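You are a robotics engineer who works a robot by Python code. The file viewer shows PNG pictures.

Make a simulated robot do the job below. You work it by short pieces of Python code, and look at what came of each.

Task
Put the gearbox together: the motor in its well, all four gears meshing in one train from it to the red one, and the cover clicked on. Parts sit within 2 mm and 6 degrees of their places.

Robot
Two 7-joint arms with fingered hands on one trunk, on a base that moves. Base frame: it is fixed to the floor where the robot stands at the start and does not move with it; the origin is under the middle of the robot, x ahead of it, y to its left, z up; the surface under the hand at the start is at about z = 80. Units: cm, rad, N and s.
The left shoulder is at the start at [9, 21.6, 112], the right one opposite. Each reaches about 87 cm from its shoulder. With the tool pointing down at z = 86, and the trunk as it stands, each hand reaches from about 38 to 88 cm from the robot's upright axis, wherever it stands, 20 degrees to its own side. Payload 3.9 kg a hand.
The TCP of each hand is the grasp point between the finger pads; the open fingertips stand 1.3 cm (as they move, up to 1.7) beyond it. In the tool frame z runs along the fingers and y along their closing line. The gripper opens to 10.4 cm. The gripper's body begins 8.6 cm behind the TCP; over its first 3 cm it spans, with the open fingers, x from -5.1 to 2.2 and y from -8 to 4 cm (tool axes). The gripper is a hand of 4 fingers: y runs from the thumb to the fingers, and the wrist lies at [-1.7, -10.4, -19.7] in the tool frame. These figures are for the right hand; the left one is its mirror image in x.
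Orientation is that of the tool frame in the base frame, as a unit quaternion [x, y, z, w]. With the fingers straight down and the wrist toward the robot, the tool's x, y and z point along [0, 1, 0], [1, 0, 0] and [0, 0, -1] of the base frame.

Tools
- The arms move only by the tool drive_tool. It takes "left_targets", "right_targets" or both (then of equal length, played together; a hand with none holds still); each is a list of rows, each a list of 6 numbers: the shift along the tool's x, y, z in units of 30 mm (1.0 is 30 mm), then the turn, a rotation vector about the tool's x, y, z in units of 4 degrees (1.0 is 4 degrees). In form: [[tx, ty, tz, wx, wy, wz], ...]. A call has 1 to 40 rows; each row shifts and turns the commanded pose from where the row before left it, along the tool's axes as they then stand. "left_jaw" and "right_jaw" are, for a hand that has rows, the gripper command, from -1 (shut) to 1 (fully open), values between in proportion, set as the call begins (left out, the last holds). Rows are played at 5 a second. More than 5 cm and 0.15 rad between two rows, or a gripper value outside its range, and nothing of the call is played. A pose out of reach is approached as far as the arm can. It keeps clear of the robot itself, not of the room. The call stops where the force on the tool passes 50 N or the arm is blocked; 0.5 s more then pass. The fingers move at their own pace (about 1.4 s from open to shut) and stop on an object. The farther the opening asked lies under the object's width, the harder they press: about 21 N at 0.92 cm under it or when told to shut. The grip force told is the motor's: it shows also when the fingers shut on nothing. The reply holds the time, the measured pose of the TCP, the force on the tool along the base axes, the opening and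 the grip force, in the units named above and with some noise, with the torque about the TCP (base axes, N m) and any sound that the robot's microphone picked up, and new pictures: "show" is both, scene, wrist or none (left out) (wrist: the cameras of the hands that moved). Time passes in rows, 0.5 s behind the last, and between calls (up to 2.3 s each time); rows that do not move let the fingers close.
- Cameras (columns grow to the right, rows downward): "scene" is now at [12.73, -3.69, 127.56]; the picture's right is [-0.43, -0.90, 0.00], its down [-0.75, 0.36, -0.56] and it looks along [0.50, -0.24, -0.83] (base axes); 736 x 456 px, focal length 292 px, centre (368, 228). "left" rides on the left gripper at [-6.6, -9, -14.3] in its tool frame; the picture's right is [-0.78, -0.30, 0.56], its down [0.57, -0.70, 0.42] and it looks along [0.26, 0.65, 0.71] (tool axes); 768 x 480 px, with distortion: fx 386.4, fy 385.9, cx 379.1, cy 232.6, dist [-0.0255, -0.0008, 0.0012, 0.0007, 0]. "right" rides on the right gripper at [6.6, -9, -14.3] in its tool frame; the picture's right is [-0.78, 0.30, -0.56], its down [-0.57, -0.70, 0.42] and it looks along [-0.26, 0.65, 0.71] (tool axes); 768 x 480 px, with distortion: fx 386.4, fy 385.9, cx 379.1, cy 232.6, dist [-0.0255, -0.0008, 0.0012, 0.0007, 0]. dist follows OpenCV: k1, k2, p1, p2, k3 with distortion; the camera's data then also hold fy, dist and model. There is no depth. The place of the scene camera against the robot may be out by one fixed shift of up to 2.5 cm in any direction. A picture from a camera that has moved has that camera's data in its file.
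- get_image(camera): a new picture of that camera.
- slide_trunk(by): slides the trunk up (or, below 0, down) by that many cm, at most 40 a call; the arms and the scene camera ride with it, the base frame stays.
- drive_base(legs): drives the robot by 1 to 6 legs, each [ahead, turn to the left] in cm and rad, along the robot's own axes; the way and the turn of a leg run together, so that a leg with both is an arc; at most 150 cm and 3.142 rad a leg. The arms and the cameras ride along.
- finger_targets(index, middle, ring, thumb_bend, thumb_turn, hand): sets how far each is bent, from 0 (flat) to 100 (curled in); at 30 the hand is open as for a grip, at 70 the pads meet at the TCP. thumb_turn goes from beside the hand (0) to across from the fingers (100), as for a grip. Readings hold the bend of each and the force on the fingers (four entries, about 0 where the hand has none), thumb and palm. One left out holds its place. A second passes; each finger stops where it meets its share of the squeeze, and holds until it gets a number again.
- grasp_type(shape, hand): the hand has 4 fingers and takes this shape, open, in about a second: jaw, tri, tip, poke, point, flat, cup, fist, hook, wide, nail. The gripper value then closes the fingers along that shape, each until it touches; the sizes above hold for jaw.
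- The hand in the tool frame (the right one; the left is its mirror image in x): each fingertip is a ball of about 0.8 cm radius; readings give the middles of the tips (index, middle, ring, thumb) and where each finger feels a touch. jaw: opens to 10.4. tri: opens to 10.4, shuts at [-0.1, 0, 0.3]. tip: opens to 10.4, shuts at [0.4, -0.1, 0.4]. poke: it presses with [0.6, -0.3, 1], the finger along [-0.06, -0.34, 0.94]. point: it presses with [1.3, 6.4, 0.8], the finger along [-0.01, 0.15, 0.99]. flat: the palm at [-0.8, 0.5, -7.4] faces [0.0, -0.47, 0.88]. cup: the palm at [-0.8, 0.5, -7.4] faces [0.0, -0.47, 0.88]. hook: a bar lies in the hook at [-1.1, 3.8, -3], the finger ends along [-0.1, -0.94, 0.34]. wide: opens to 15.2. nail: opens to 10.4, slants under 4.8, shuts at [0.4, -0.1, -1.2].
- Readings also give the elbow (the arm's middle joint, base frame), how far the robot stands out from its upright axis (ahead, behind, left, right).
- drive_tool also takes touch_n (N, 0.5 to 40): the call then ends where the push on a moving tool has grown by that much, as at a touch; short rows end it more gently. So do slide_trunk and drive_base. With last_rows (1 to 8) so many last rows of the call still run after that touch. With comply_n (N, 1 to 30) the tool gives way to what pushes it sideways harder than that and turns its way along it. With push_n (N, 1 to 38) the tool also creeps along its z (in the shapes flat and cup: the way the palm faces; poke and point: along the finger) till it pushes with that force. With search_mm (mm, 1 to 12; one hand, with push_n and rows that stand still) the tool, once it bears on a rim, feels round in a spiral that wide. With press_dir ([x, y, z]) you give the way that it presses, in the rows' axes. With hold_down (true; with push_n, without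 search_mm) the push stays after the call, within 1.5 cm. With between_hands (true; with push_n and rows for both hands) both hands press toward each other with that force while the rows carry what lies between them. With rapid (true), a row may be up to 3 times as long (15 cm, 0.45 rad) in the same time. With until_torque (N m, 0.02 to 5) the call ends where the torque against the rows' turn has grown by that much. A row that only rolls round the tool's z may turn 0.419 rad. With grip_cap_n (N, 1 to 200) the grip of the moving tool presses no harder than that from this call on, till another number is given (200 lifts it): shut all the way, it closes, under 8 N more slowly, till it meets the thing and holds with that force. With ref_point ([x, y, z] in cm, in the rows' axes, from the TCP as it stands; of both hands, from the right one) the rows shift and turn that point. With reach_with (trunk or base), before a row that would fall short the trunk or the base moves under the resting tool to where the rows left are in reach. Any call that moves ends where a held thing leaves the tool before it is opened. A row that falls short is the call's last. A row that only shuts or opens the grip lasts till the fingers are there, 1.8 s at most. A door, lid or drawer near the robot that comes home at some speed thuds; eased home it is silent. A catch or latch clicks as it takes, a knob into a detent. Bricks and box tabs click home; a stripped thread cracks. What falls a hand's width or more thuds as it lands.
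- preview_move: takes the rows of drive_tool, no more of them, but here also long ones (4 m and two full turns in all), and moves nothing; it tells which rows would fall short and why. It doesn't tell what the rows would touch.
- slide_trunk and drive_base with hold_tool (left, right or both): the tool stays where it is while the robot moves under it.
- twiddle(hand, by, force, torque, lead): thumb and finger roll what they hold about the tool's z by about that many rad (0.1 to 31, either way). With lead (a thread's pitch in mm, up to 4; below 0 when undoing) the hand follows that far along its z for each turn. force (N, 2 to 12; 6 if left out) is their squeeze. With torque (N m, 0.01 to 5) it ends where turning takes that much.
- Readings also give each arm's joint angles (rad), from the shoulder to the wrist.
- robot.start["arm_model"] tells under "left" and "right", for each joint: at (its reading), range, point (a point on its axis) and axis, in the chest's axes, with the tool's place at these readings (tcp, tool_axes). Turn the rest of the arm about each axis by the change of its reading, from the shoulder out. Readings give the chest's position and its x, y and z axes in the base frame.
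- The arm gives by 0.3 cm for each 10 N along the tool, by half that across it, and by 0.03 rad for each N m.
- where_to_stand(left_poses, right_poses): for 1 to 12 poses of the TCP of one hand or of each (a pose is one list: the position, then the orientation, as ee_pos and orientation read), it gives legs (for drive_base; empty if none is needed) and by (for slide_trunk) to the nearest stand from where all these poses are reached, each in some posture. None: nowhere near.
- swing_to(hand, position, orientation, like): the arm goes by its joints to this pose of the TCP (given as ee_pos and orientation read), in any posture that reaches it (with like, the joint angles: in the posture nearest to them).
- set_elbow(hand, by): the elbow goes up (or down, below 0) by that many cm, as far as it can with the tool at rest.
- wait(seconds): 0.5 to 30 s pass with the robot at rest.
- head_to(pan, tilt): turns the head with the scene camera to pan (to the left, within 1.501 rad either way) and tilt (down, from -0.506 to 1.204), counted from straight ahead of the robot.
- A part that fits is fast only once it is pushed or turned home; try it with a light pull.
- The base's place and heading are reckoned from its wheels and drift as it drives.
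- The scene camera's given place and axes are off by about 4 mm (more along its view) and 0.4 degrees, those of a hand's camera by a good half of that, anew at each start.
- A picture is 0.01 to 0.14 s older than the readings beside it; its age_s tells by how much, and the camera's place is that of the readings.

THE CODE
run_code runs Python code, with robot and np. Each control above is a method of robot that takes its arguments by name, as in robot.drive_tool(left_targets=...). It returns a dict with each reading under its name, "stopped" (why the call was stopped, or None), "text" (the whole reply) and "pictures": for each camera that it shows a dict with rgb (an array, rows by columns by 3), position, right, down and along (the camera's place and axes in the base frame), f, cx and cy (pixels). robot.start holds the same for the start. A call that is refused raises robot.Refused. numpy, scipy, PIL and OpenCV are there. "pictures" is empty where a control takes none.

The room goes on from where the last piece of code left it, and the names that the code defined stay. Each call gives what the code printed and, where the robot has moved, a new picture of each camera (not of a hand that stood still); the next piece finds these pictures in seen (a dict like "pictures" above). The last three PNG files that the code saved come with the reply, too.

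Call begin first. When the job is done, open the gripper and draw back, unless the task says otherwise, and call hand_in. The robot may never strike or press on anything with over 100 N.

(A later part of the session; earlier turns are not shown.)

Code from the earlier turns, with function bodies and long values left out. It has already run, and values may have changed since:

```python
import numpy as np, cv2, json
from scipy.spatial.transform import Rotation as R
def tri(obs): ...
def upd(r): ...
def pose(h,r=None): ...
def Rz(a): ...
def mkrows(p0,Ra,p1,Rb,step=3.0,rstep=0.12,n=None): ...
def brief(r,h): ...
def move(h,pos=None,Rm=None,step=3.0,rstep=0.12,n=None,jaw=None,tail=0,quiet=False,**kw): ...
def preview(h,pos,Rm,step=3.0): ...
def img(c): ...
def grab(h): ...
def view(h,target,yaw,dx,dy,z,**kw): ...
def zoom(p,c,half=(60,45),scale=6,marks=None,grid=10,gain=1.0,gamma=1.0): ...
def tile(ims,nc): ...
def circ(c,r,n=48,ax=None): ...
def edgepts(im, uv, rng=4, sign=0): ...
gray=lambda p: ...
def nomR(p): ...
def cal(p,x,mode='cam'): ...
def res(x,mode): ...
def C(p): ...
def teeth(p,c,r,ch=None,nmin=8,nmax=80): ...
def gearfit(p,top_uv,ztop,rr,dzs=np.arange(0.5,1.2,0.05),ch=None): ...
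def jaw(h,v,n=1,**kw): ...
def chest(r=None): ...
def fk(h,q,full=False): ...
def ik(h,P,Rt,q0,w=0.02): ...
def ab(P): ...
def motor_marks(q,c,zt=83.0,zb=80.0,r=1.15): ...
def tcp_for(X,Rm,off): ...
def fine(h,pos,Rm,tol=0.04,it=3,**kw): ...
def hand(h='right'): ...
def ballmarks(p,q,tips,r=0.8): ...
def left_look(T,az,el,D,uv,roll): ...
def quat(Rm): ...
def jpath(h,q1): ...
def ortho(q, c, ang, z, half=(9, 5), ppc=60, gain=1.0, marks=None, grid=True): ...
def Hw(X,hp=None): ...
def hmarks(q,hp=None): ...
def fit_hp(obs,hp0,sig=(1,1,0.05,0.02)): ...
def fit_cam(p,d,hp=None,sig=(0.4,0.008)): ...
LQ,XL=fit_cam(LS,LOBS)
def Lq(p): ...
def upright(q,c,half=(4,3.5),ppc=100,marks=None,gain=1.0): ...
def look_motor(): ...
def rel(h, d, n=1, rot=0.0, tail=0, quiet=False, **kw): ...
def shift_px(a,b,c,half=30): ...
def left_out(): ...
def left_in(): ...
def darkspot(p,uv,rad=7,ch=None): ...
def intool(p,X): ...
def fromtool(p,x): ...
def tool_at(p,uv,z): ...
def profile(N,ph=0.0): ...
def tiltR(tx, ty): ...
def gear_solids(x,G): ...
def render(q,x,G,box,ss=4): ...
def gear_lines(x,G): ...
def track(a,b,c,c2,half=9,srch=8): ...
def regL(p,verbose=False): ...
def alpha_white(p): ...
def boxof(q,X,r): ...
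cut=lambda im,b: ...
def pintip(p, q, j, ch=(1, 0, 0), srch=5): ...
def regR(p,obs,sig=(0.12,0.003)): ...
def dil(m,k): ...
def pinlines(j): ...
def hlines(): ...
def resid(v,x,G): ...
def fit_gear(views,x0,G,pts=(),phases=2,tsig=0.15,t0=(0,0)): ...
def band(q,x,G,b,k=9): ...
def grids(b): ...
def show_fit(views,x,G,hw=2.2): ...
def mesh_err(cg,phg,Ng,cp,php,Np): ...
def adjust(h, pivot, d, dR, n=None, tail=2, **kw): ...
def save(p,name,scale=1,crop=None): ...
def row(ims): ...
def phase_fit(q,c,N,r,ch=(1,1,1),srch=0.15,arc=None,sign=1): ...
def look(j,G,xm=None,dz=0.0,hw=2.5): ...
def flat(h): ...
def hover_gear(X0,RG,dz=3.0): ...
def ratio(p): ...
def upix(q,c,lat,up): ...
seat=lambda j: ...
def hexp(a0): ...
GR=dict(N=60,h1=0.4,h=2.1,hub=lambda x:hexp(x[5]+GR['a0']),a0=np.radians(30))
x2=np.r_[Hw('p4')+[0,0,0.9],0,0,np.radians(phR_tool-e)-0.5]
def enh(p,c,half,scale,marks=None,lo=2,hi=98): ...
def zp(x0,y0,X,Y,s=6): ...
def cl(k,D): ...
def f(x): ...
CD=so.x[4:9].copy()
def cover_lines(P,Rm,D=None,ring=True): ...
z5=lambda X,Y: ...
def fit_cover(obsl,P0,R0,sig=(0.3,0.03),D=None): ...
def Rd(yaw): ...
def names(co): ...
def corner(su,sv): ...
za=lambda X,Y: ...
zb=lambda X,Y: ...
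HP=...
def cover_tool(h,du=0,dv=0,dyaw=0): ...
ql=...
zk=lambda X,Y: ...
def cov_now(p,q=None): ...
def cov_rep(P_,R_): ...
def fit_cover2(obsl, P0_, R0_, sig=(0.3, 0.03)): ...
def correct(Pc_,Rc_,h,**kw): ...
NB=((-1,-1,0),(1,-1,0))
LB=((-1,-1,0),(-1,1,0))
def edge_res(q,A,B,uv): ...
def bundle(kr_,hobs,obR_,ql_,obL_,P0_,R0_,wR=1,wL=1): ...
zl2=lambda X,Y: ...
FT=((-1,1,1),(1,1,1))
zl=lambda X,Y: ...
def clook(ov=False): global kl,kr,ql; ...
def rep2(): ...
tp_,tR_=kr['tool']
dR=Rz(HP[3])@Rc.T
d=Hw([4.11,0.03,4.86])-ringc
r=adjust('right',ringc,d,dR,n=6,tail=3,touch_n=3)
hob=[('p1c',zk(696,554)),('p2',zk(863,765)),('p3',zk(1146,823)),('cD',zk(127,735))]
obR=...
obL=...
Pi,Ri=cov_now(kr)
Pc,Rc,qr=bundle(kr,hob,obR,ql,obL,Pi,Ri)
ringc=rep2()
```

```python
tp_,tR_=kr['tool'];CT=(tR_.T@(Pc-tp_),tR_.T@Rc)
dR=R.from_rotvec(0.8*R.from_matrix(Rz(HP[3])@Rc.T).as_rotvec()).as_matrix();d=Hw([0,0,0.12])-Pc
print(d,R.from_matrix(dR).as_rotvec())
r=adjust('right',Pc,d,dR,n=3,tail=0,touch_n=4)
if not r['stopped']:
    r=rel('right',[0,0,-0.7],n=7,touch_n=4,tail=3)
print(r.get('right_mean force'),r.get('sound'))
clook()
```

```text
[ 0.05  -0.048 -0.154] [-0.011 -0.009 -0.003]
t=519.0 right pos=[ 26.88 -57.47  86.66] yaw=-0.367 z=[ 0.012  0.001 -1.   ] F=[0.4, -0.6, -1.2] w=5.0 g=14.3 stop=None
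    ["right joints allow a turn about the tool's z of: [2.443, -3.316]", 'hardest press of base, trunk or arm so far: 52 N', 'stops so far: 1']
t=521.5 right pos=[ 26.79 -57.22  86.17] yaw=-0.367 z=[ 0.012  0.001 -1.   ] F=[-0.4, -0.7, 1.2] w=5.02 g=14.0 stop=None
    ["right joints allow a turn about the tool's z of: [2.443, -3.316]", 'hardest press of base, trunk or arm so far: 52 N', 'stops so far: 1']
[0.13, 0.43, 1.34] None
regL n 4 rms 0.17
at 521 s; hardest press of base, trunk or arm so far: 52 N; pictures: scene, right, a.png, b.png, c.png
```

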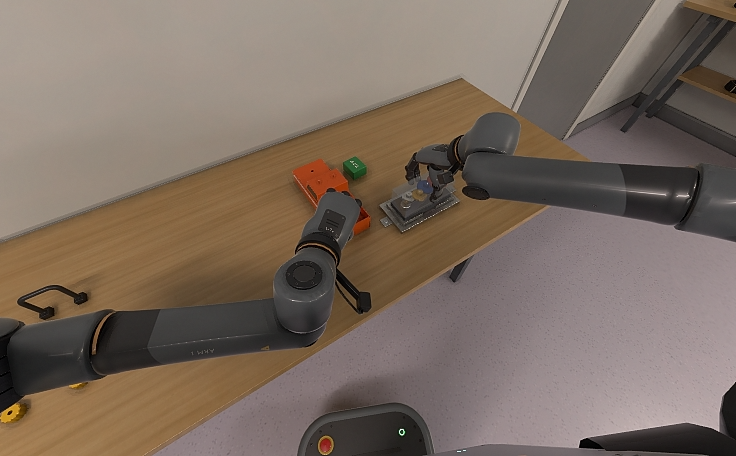

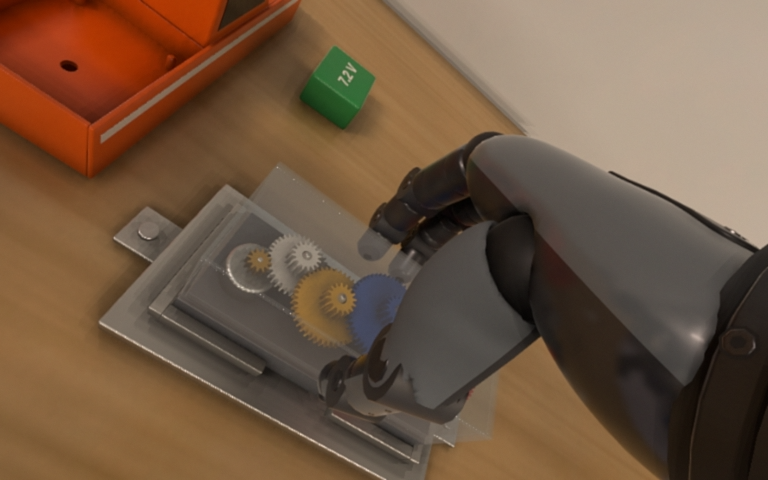

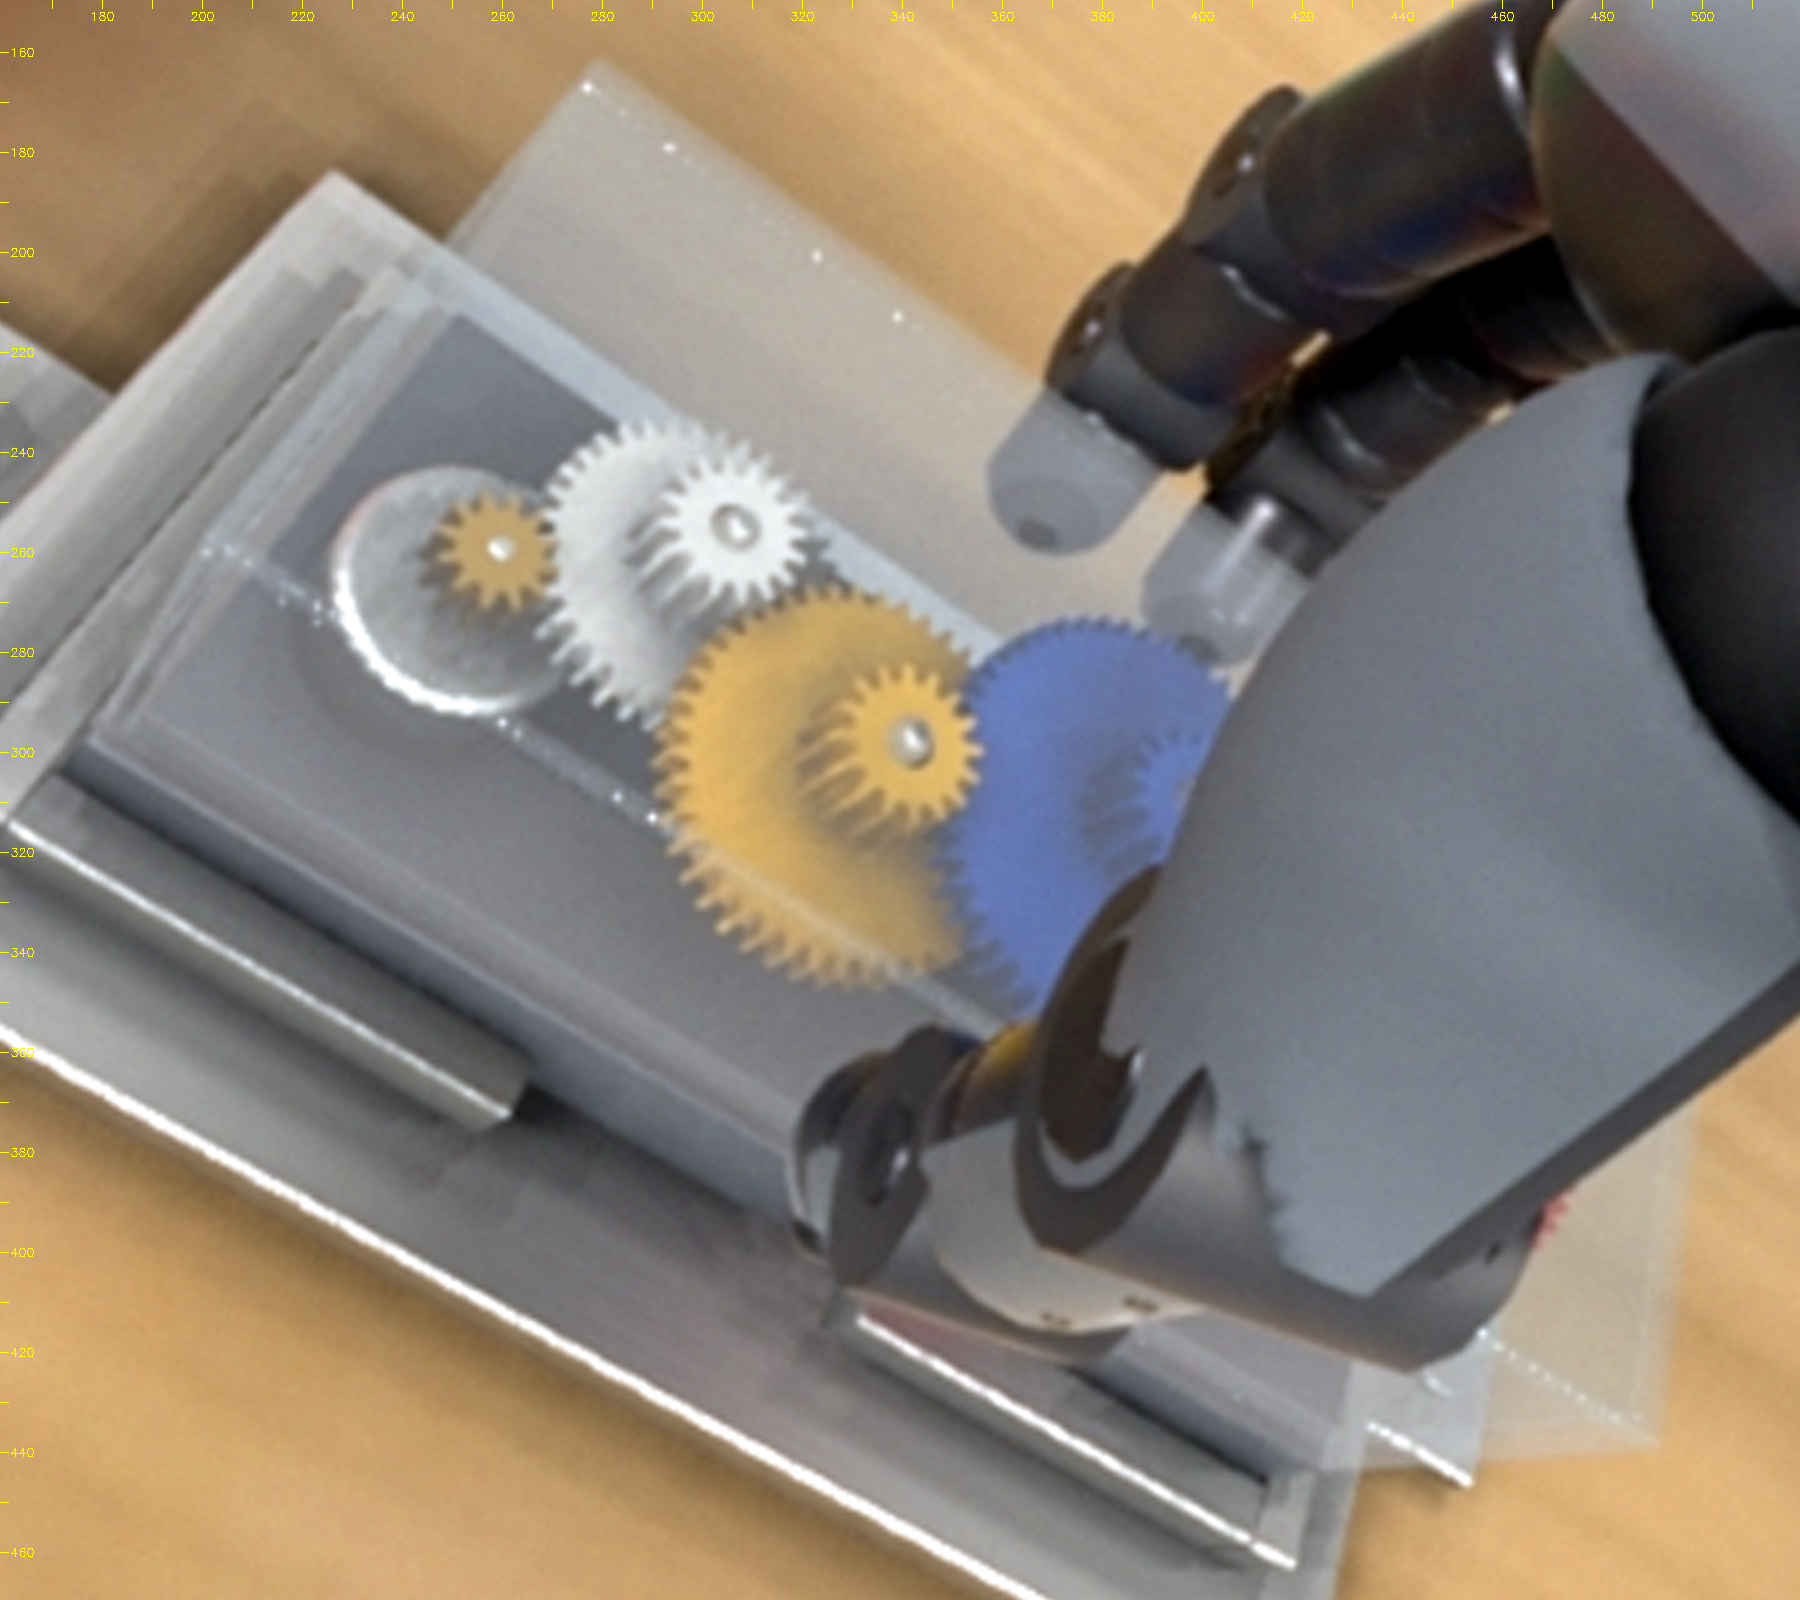

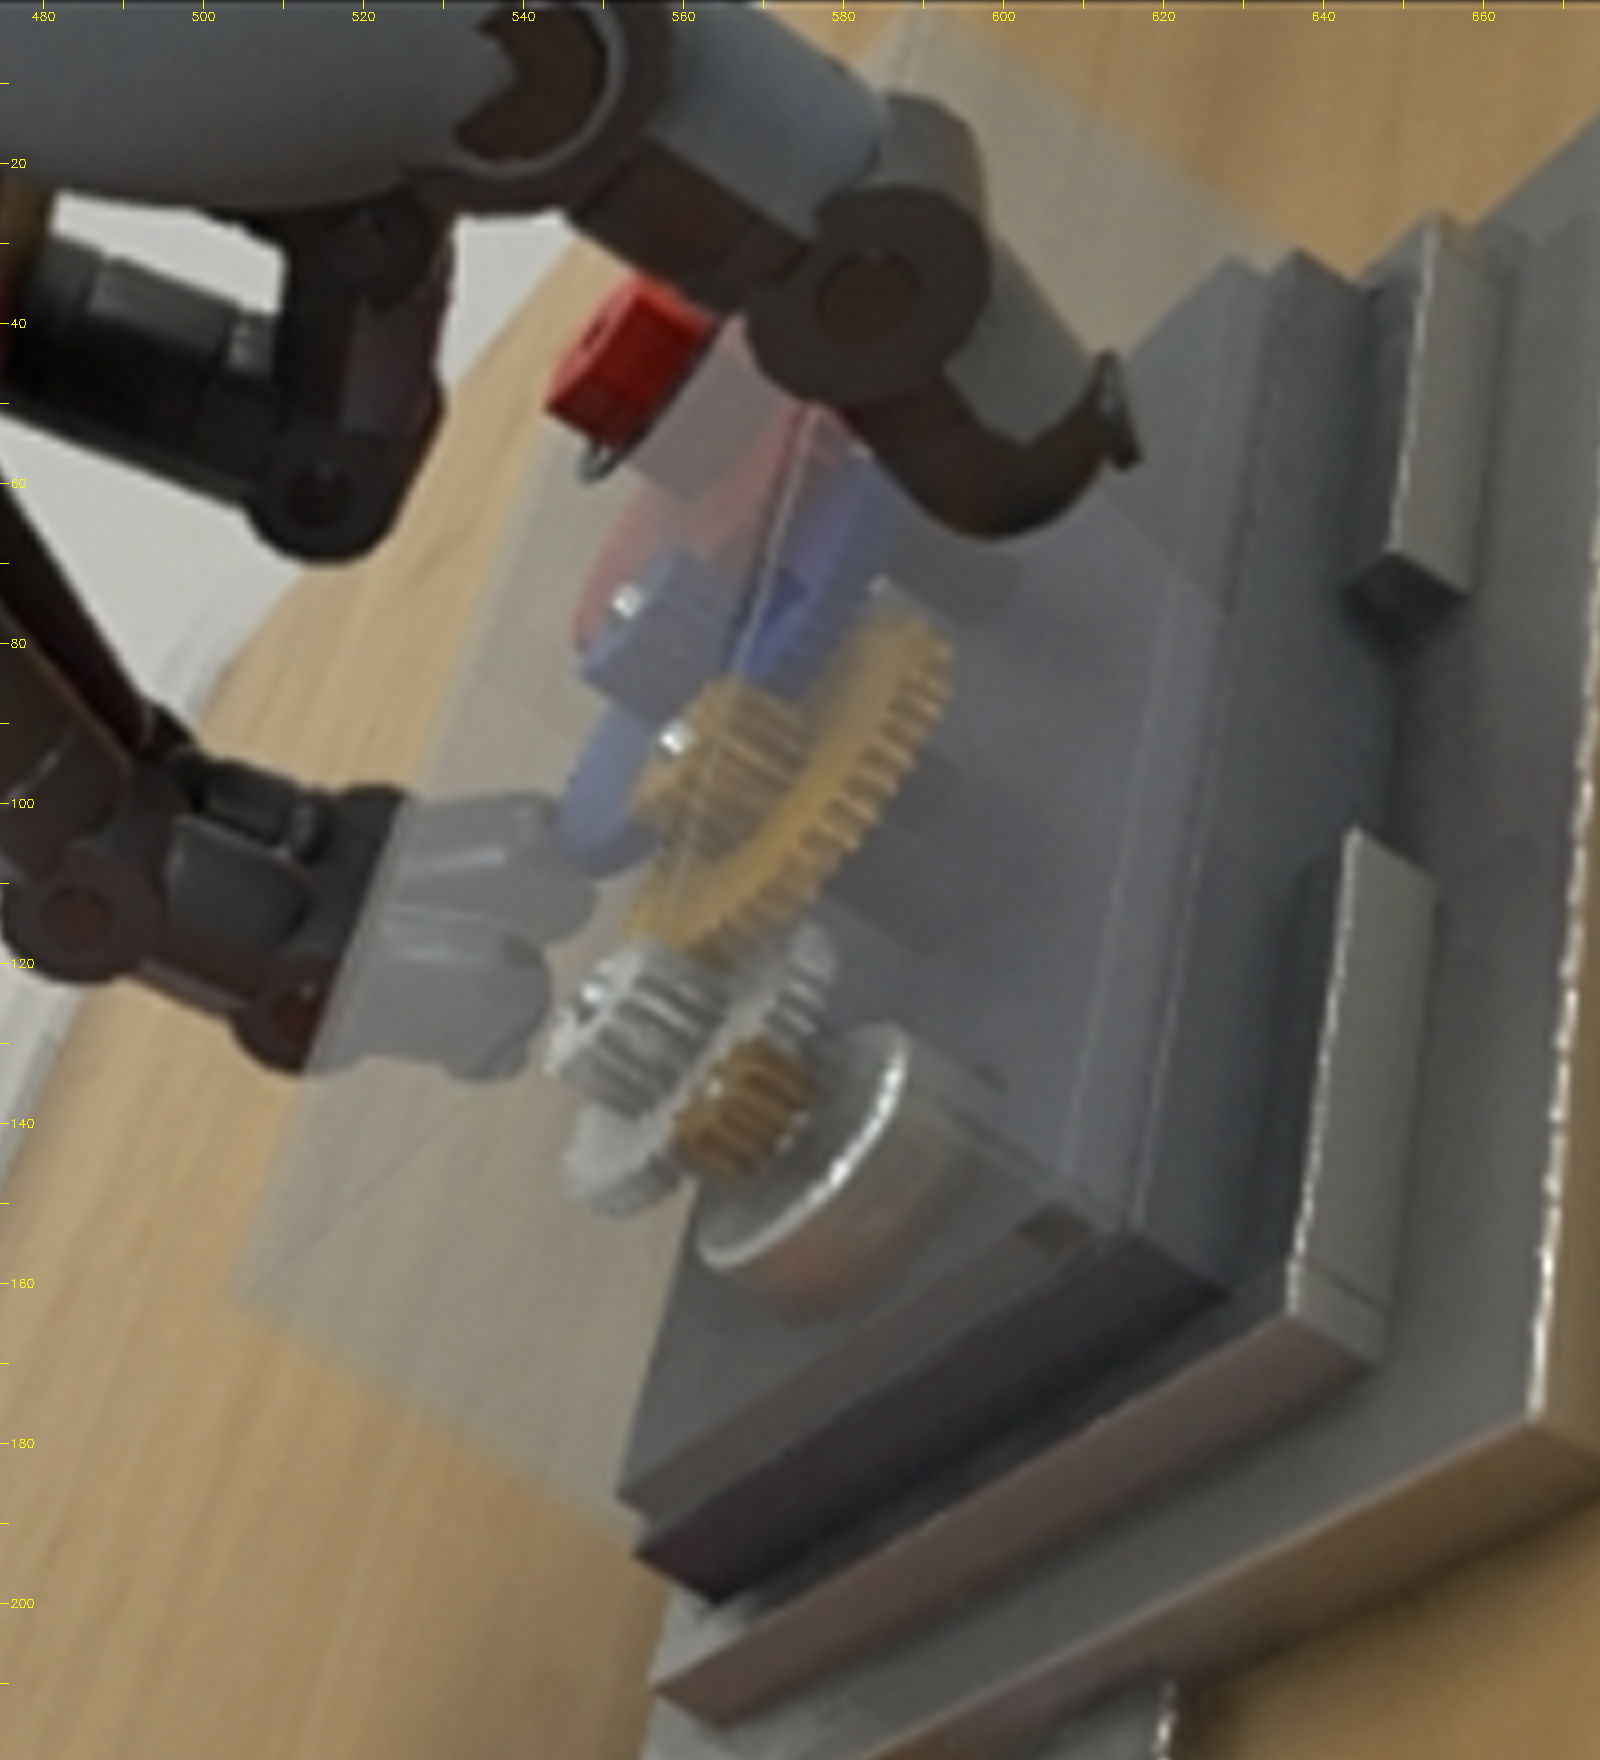

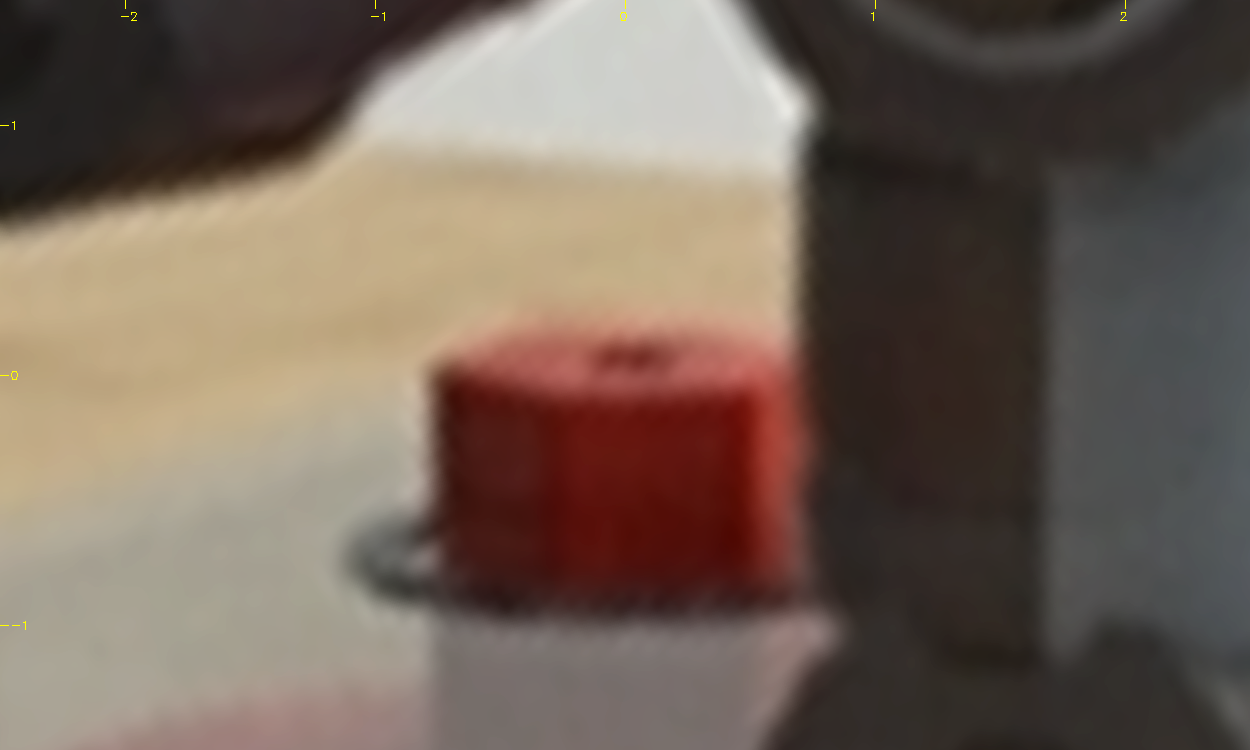

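```python
for F in (8,15):
    r=upd(robot.drive_tool(right_targets=[[0.]*6]*8,push_n=F))
    brief(r,'right');print(r.get('right_mean force'),r['right_touch'])
    extra=[l for l in r['text'].split('\n') if not l.startswith(('left_','right_','time_s','chest','head','trunk travel','robot x','stands'))]
    print(extra)
    if 'click' in r['text']: break
clook()
```

```text
t=523.6 right pos=[ 26.81 -57.2   86.12] yaw=-0.367 z=[ 0.013 -0.001 -1.   ] F=[1.0, 0.6, 6.6] w=5.02 g=14.4 stop=None
    ["right joints allow a turn about the tool's z of: [2.443, -3.142]", 'heard: snap', 'hardest press of base, trunk or arm so far: 52 N', 'stops so far: 1']
[0.18, 0.77, 6.32] [[0.99, 2.7, 0.41], [-1.04, 2.68, 0.42], None, [0.01, -3.01, 0.32]]
["right joints allow a turn about the tool's z of: [2.443, -3.142]", 'heard: snap', 'hardest press of base, trunk or arm so far: 52 N', 'stops so far: 1']
t=525.7 right pos=[ 26.82 -57.27  85.97] yaw=-0.365 z=[ 0.015 -0.004 -1.   ] F=[-1.8, 1.0, 15.0] w=5.02 g=14.3 stop=None
    ["right joints allow a turn about the tool's z of: [2.443, -3.142]", 'hardest press of base, trunk or arm so far: 52 N', 'stops so far: 1']
[-1.37, 1.31, 13.3] [[1.08, 2.67, 0.42], [-0.99, 2.72, 0.42], None, [0.06, -2.99, 0.33]]
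["right joints allow a turn about the tool's z of: [2.443, -3.142]", 'hardest press of base, trunk or arm so far: 52 N', 'stops so far: 1']
regL n 5 rms 1.86
at 526 s; hardest press of base, trunk or arm so far: 52 N; pictures: scene, a.png, b.png, c.png
```

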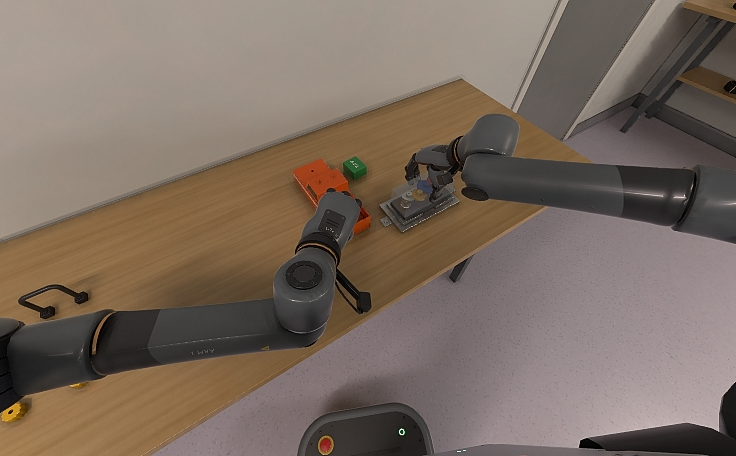

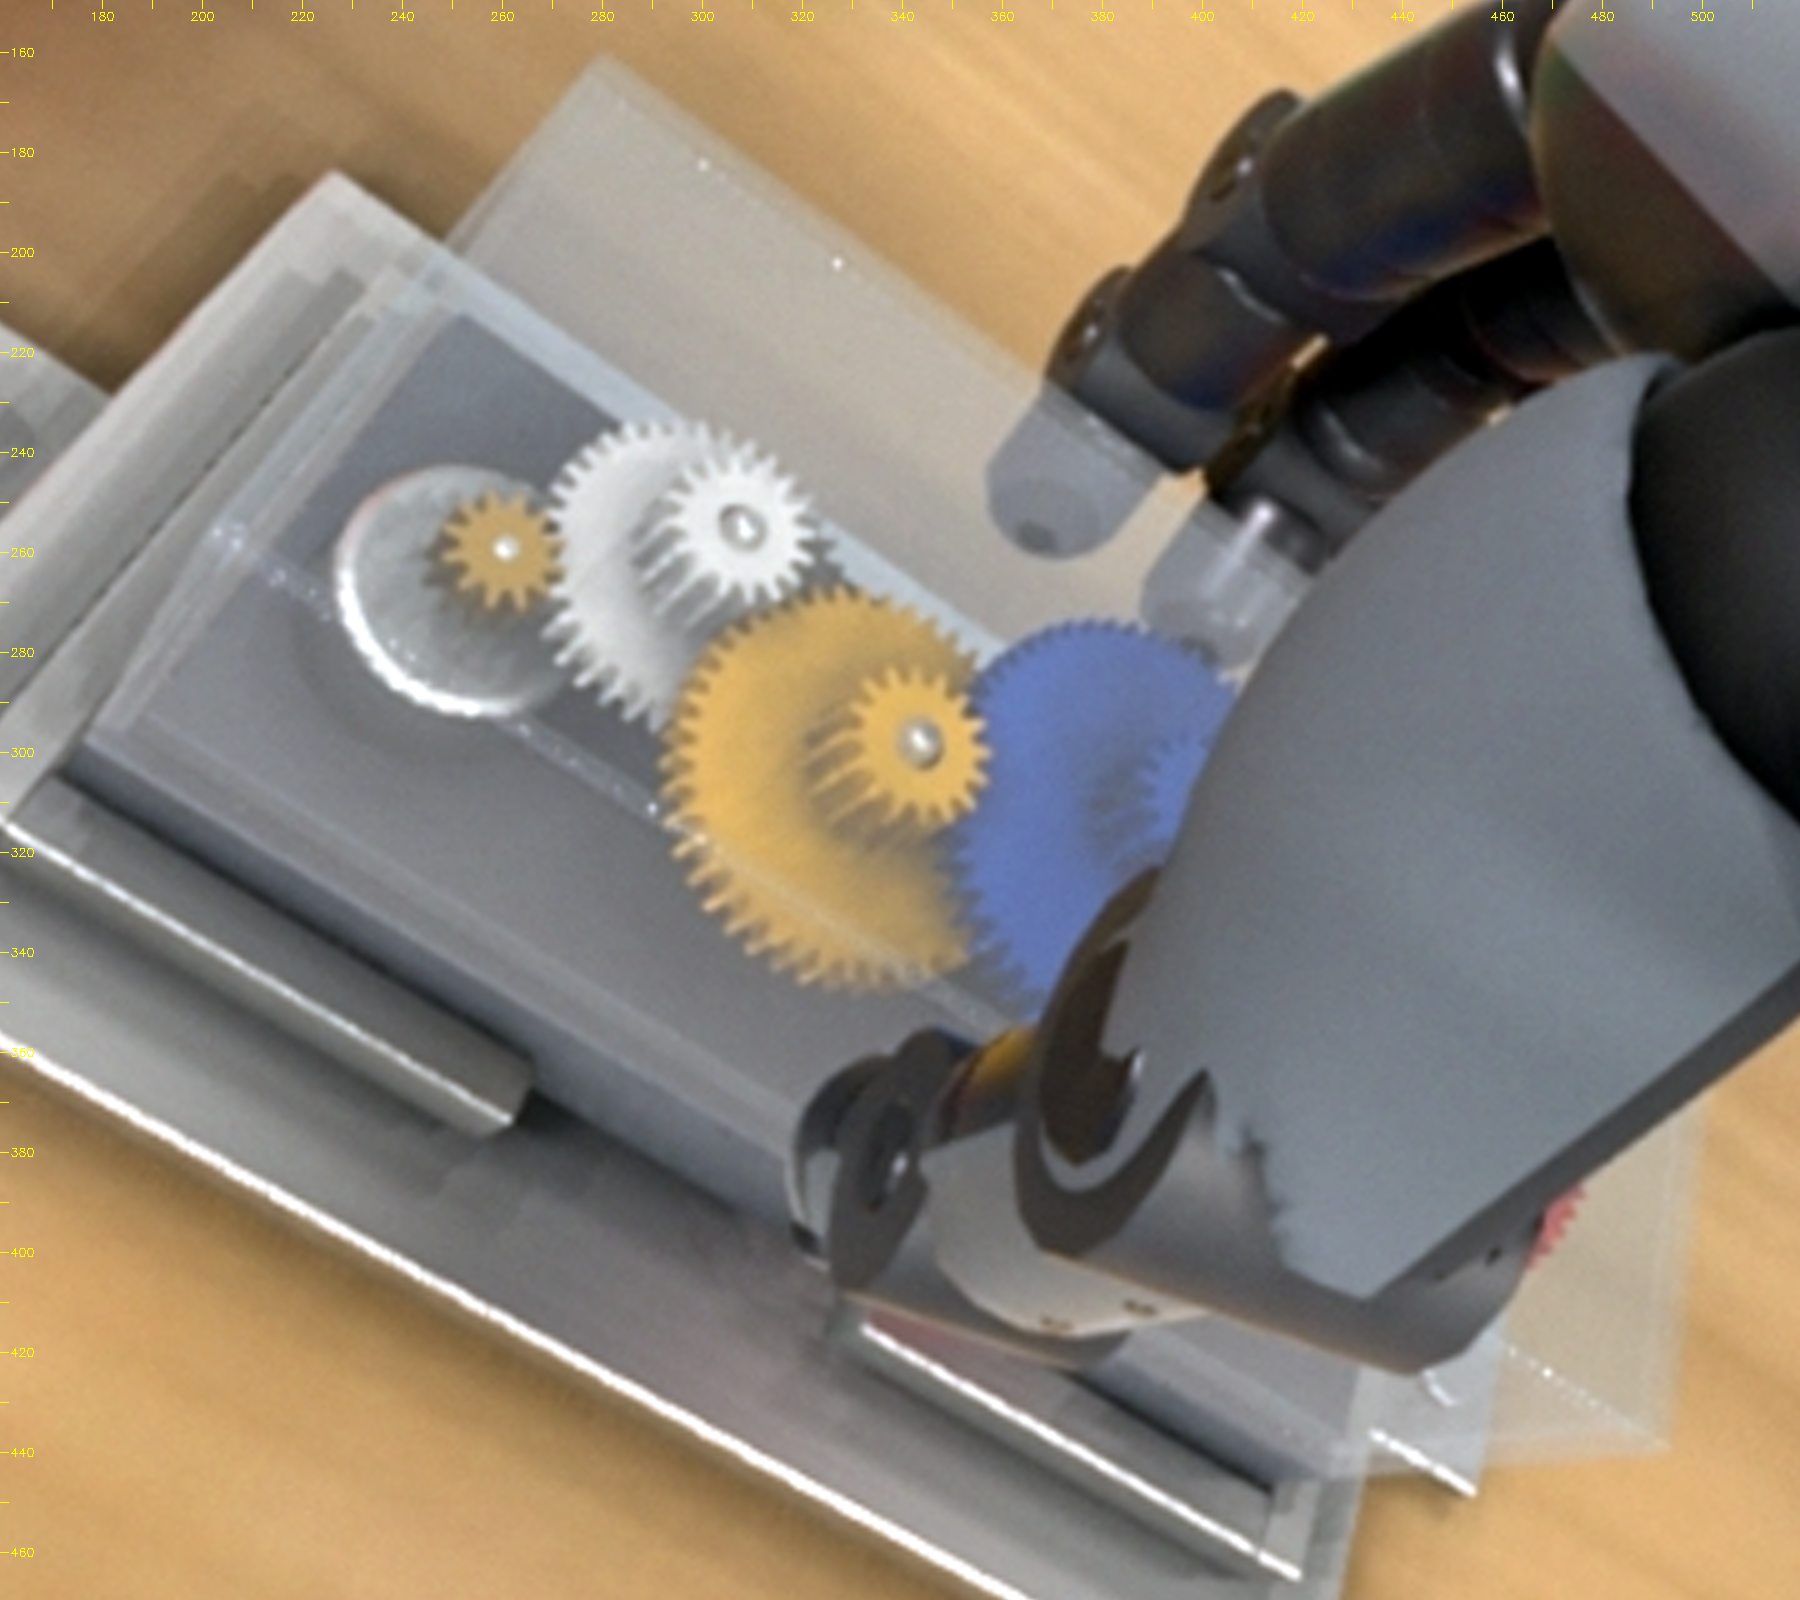

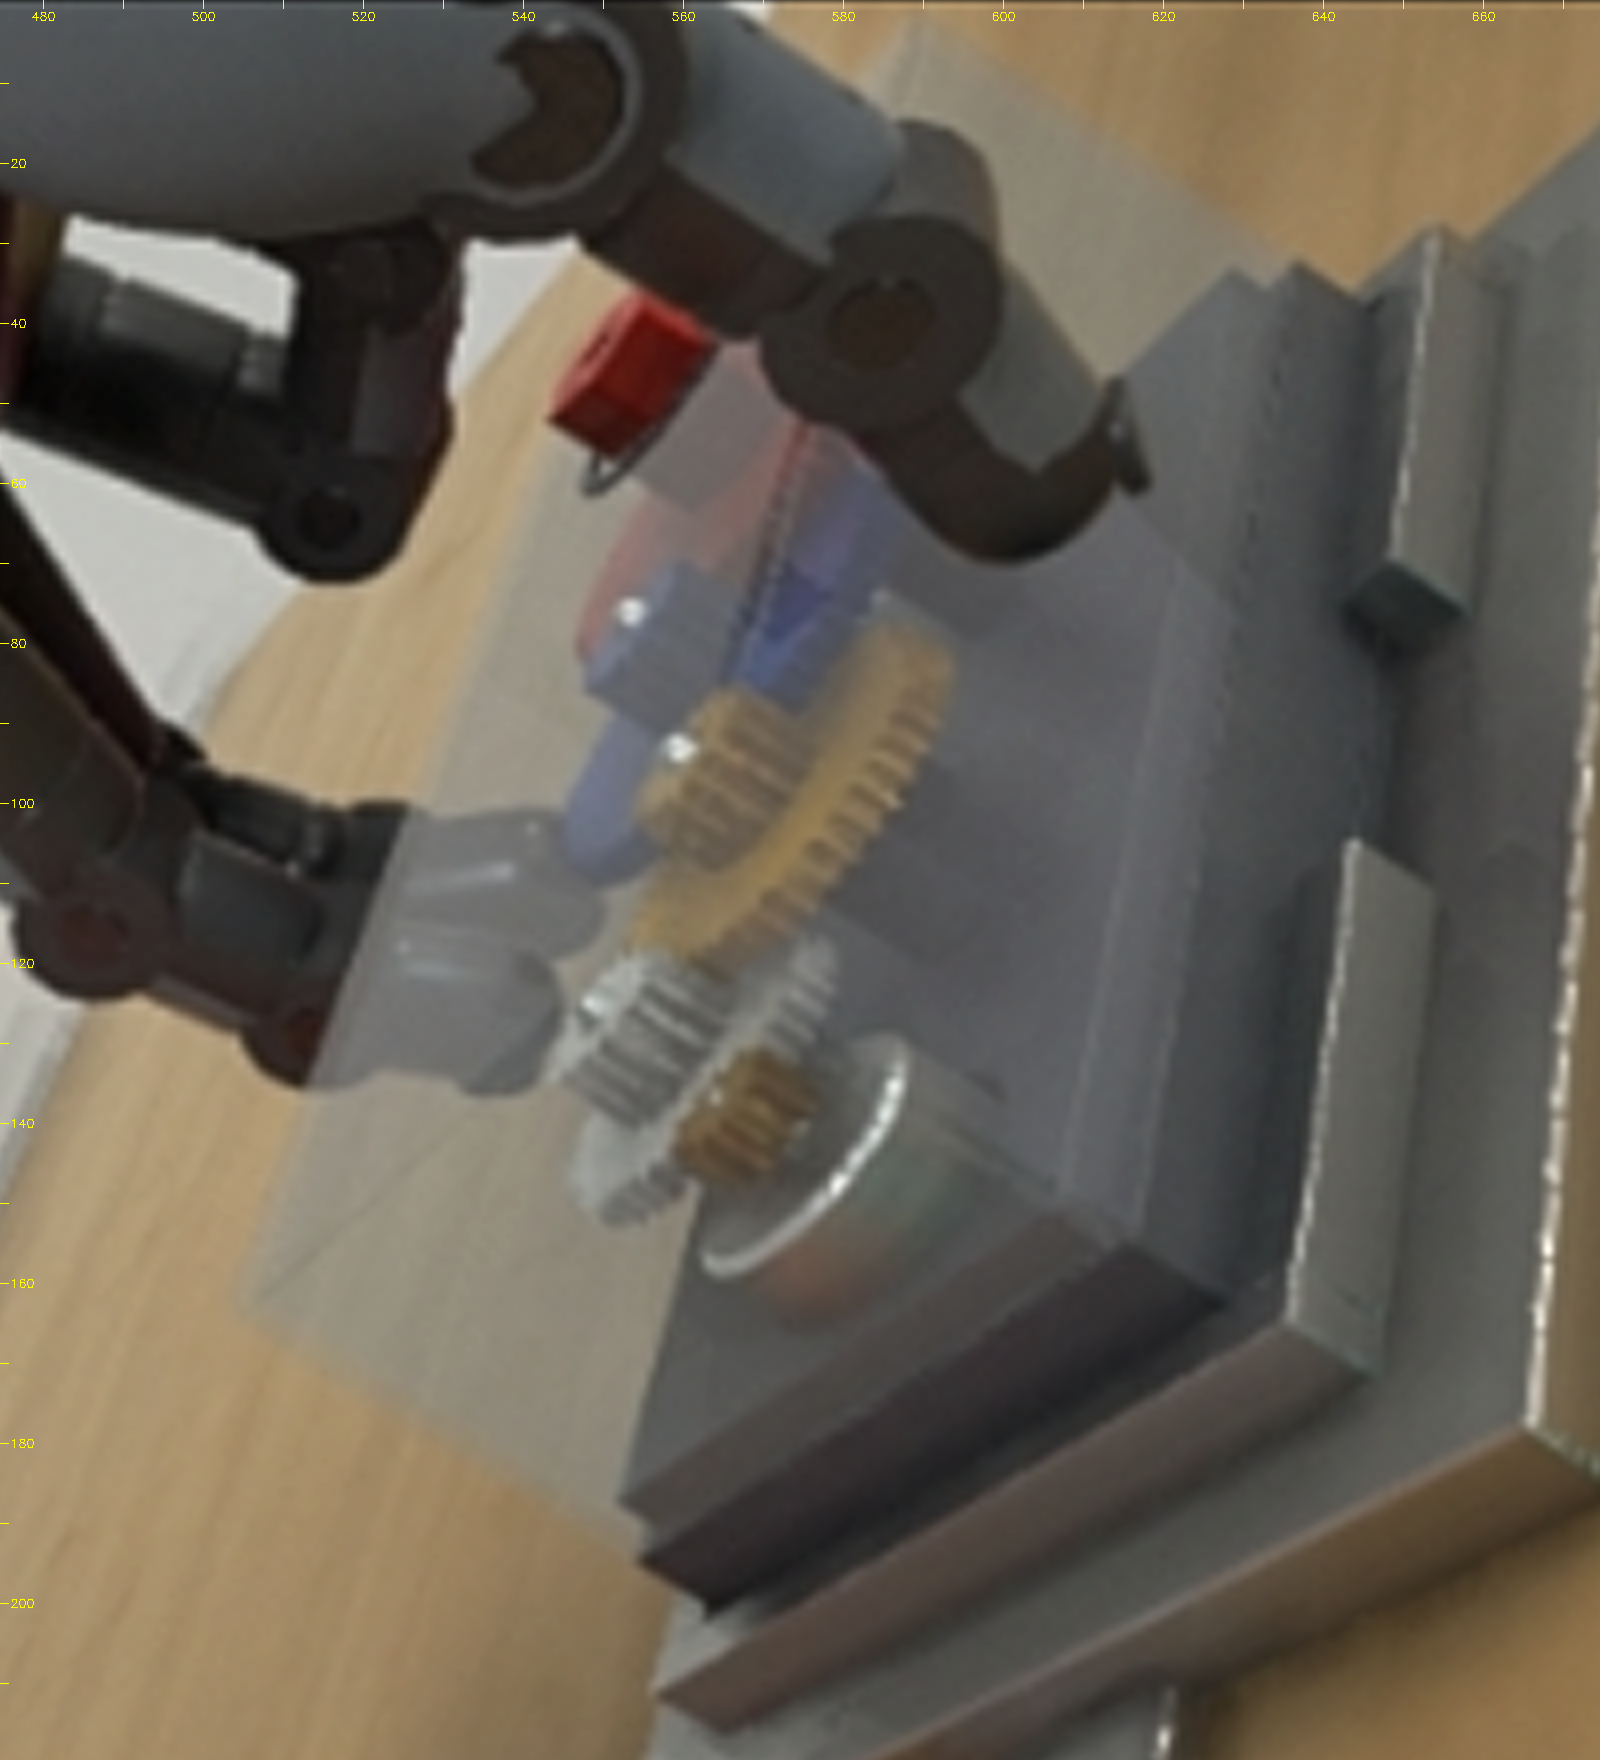

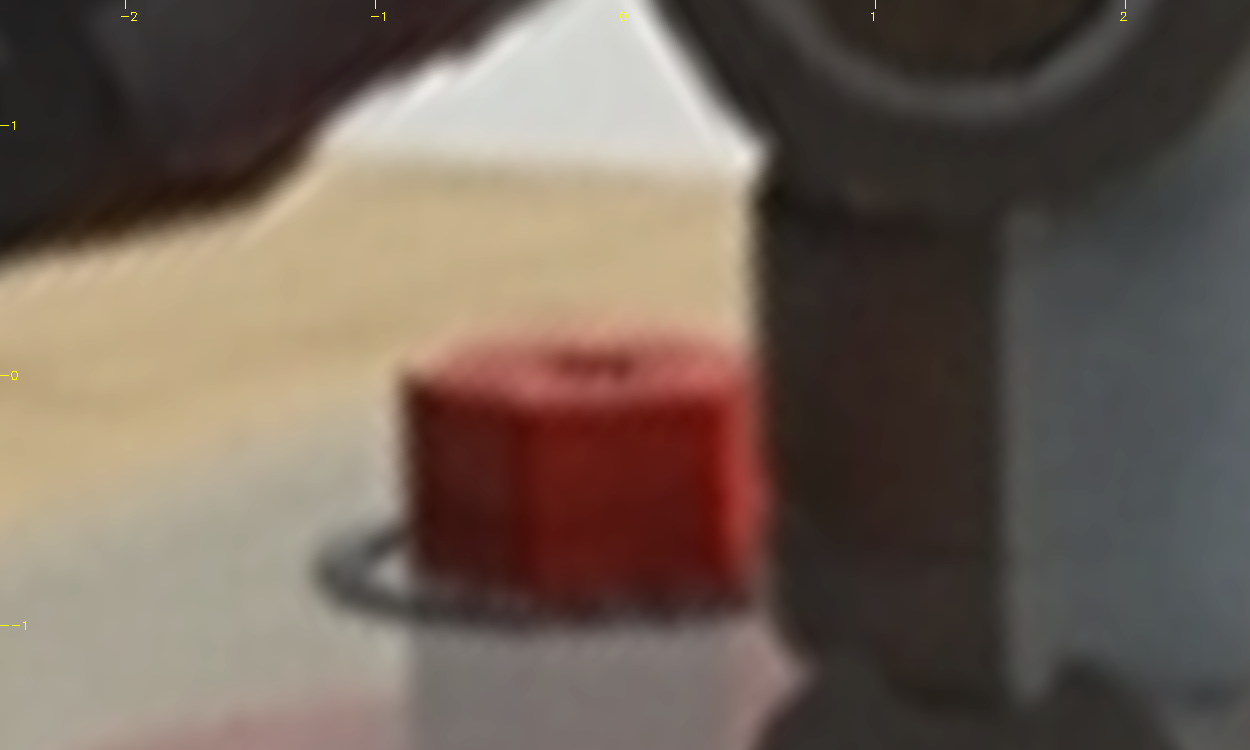

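```python
r=upd(robot.drive_tool(right_targets=[[0.]*6]*6,push_n=1.5));brief(r,'right');print(r.get('right_mean force'))
la=grab('left')
r=rel('right',[0,0,0.45],n=6,touch_n=5,tail=4);print(r.get('right_mean force'))
lb=grab('left')
qa=cal(la,XL,'cam');qb=cal(lb,XL,'cam')
save(row([zoom(la,(600,120),(70,110),6,gain=1.15),zoom(lb,(600,120),(70,110),6,gain=1.15)]),'a.png')
```

```text
t=527.4 right pos=[ 26.79 -57.43  86.14] yaw=-0.365 z=[ 0.011  0.002 -1.   ] F=[0.9, 1.1, 0.9] w=5.06 g=13.8 stop=None
    ["right joints allow a turn about the tool's z of: [2.443, -3.316]", 'hardest press of base, trunk or arm so far: 52 N', 'stops so far: 1']
[0.7, 0.75, 3.45]
t=529.9 right pos=[ 26.79 -57.24  86.3 ] yaw=-0.370 z=[ 0.009  0.001 -1.   ] F=[-0.5, 0.5, -3.6] w=5.0 g=14.1 stop=None
    ["right joints allow a turn about the tool's z of: [2.443, -3.316]", 'hardest press of base, trunk or arm so far: 52 N', 'stops so far: 1']
[-0.68, 0.82, -2.35]
at 530 s; hardest press of base, trunk or arm so far: 52 N; pictures: scene, right, a.png
```

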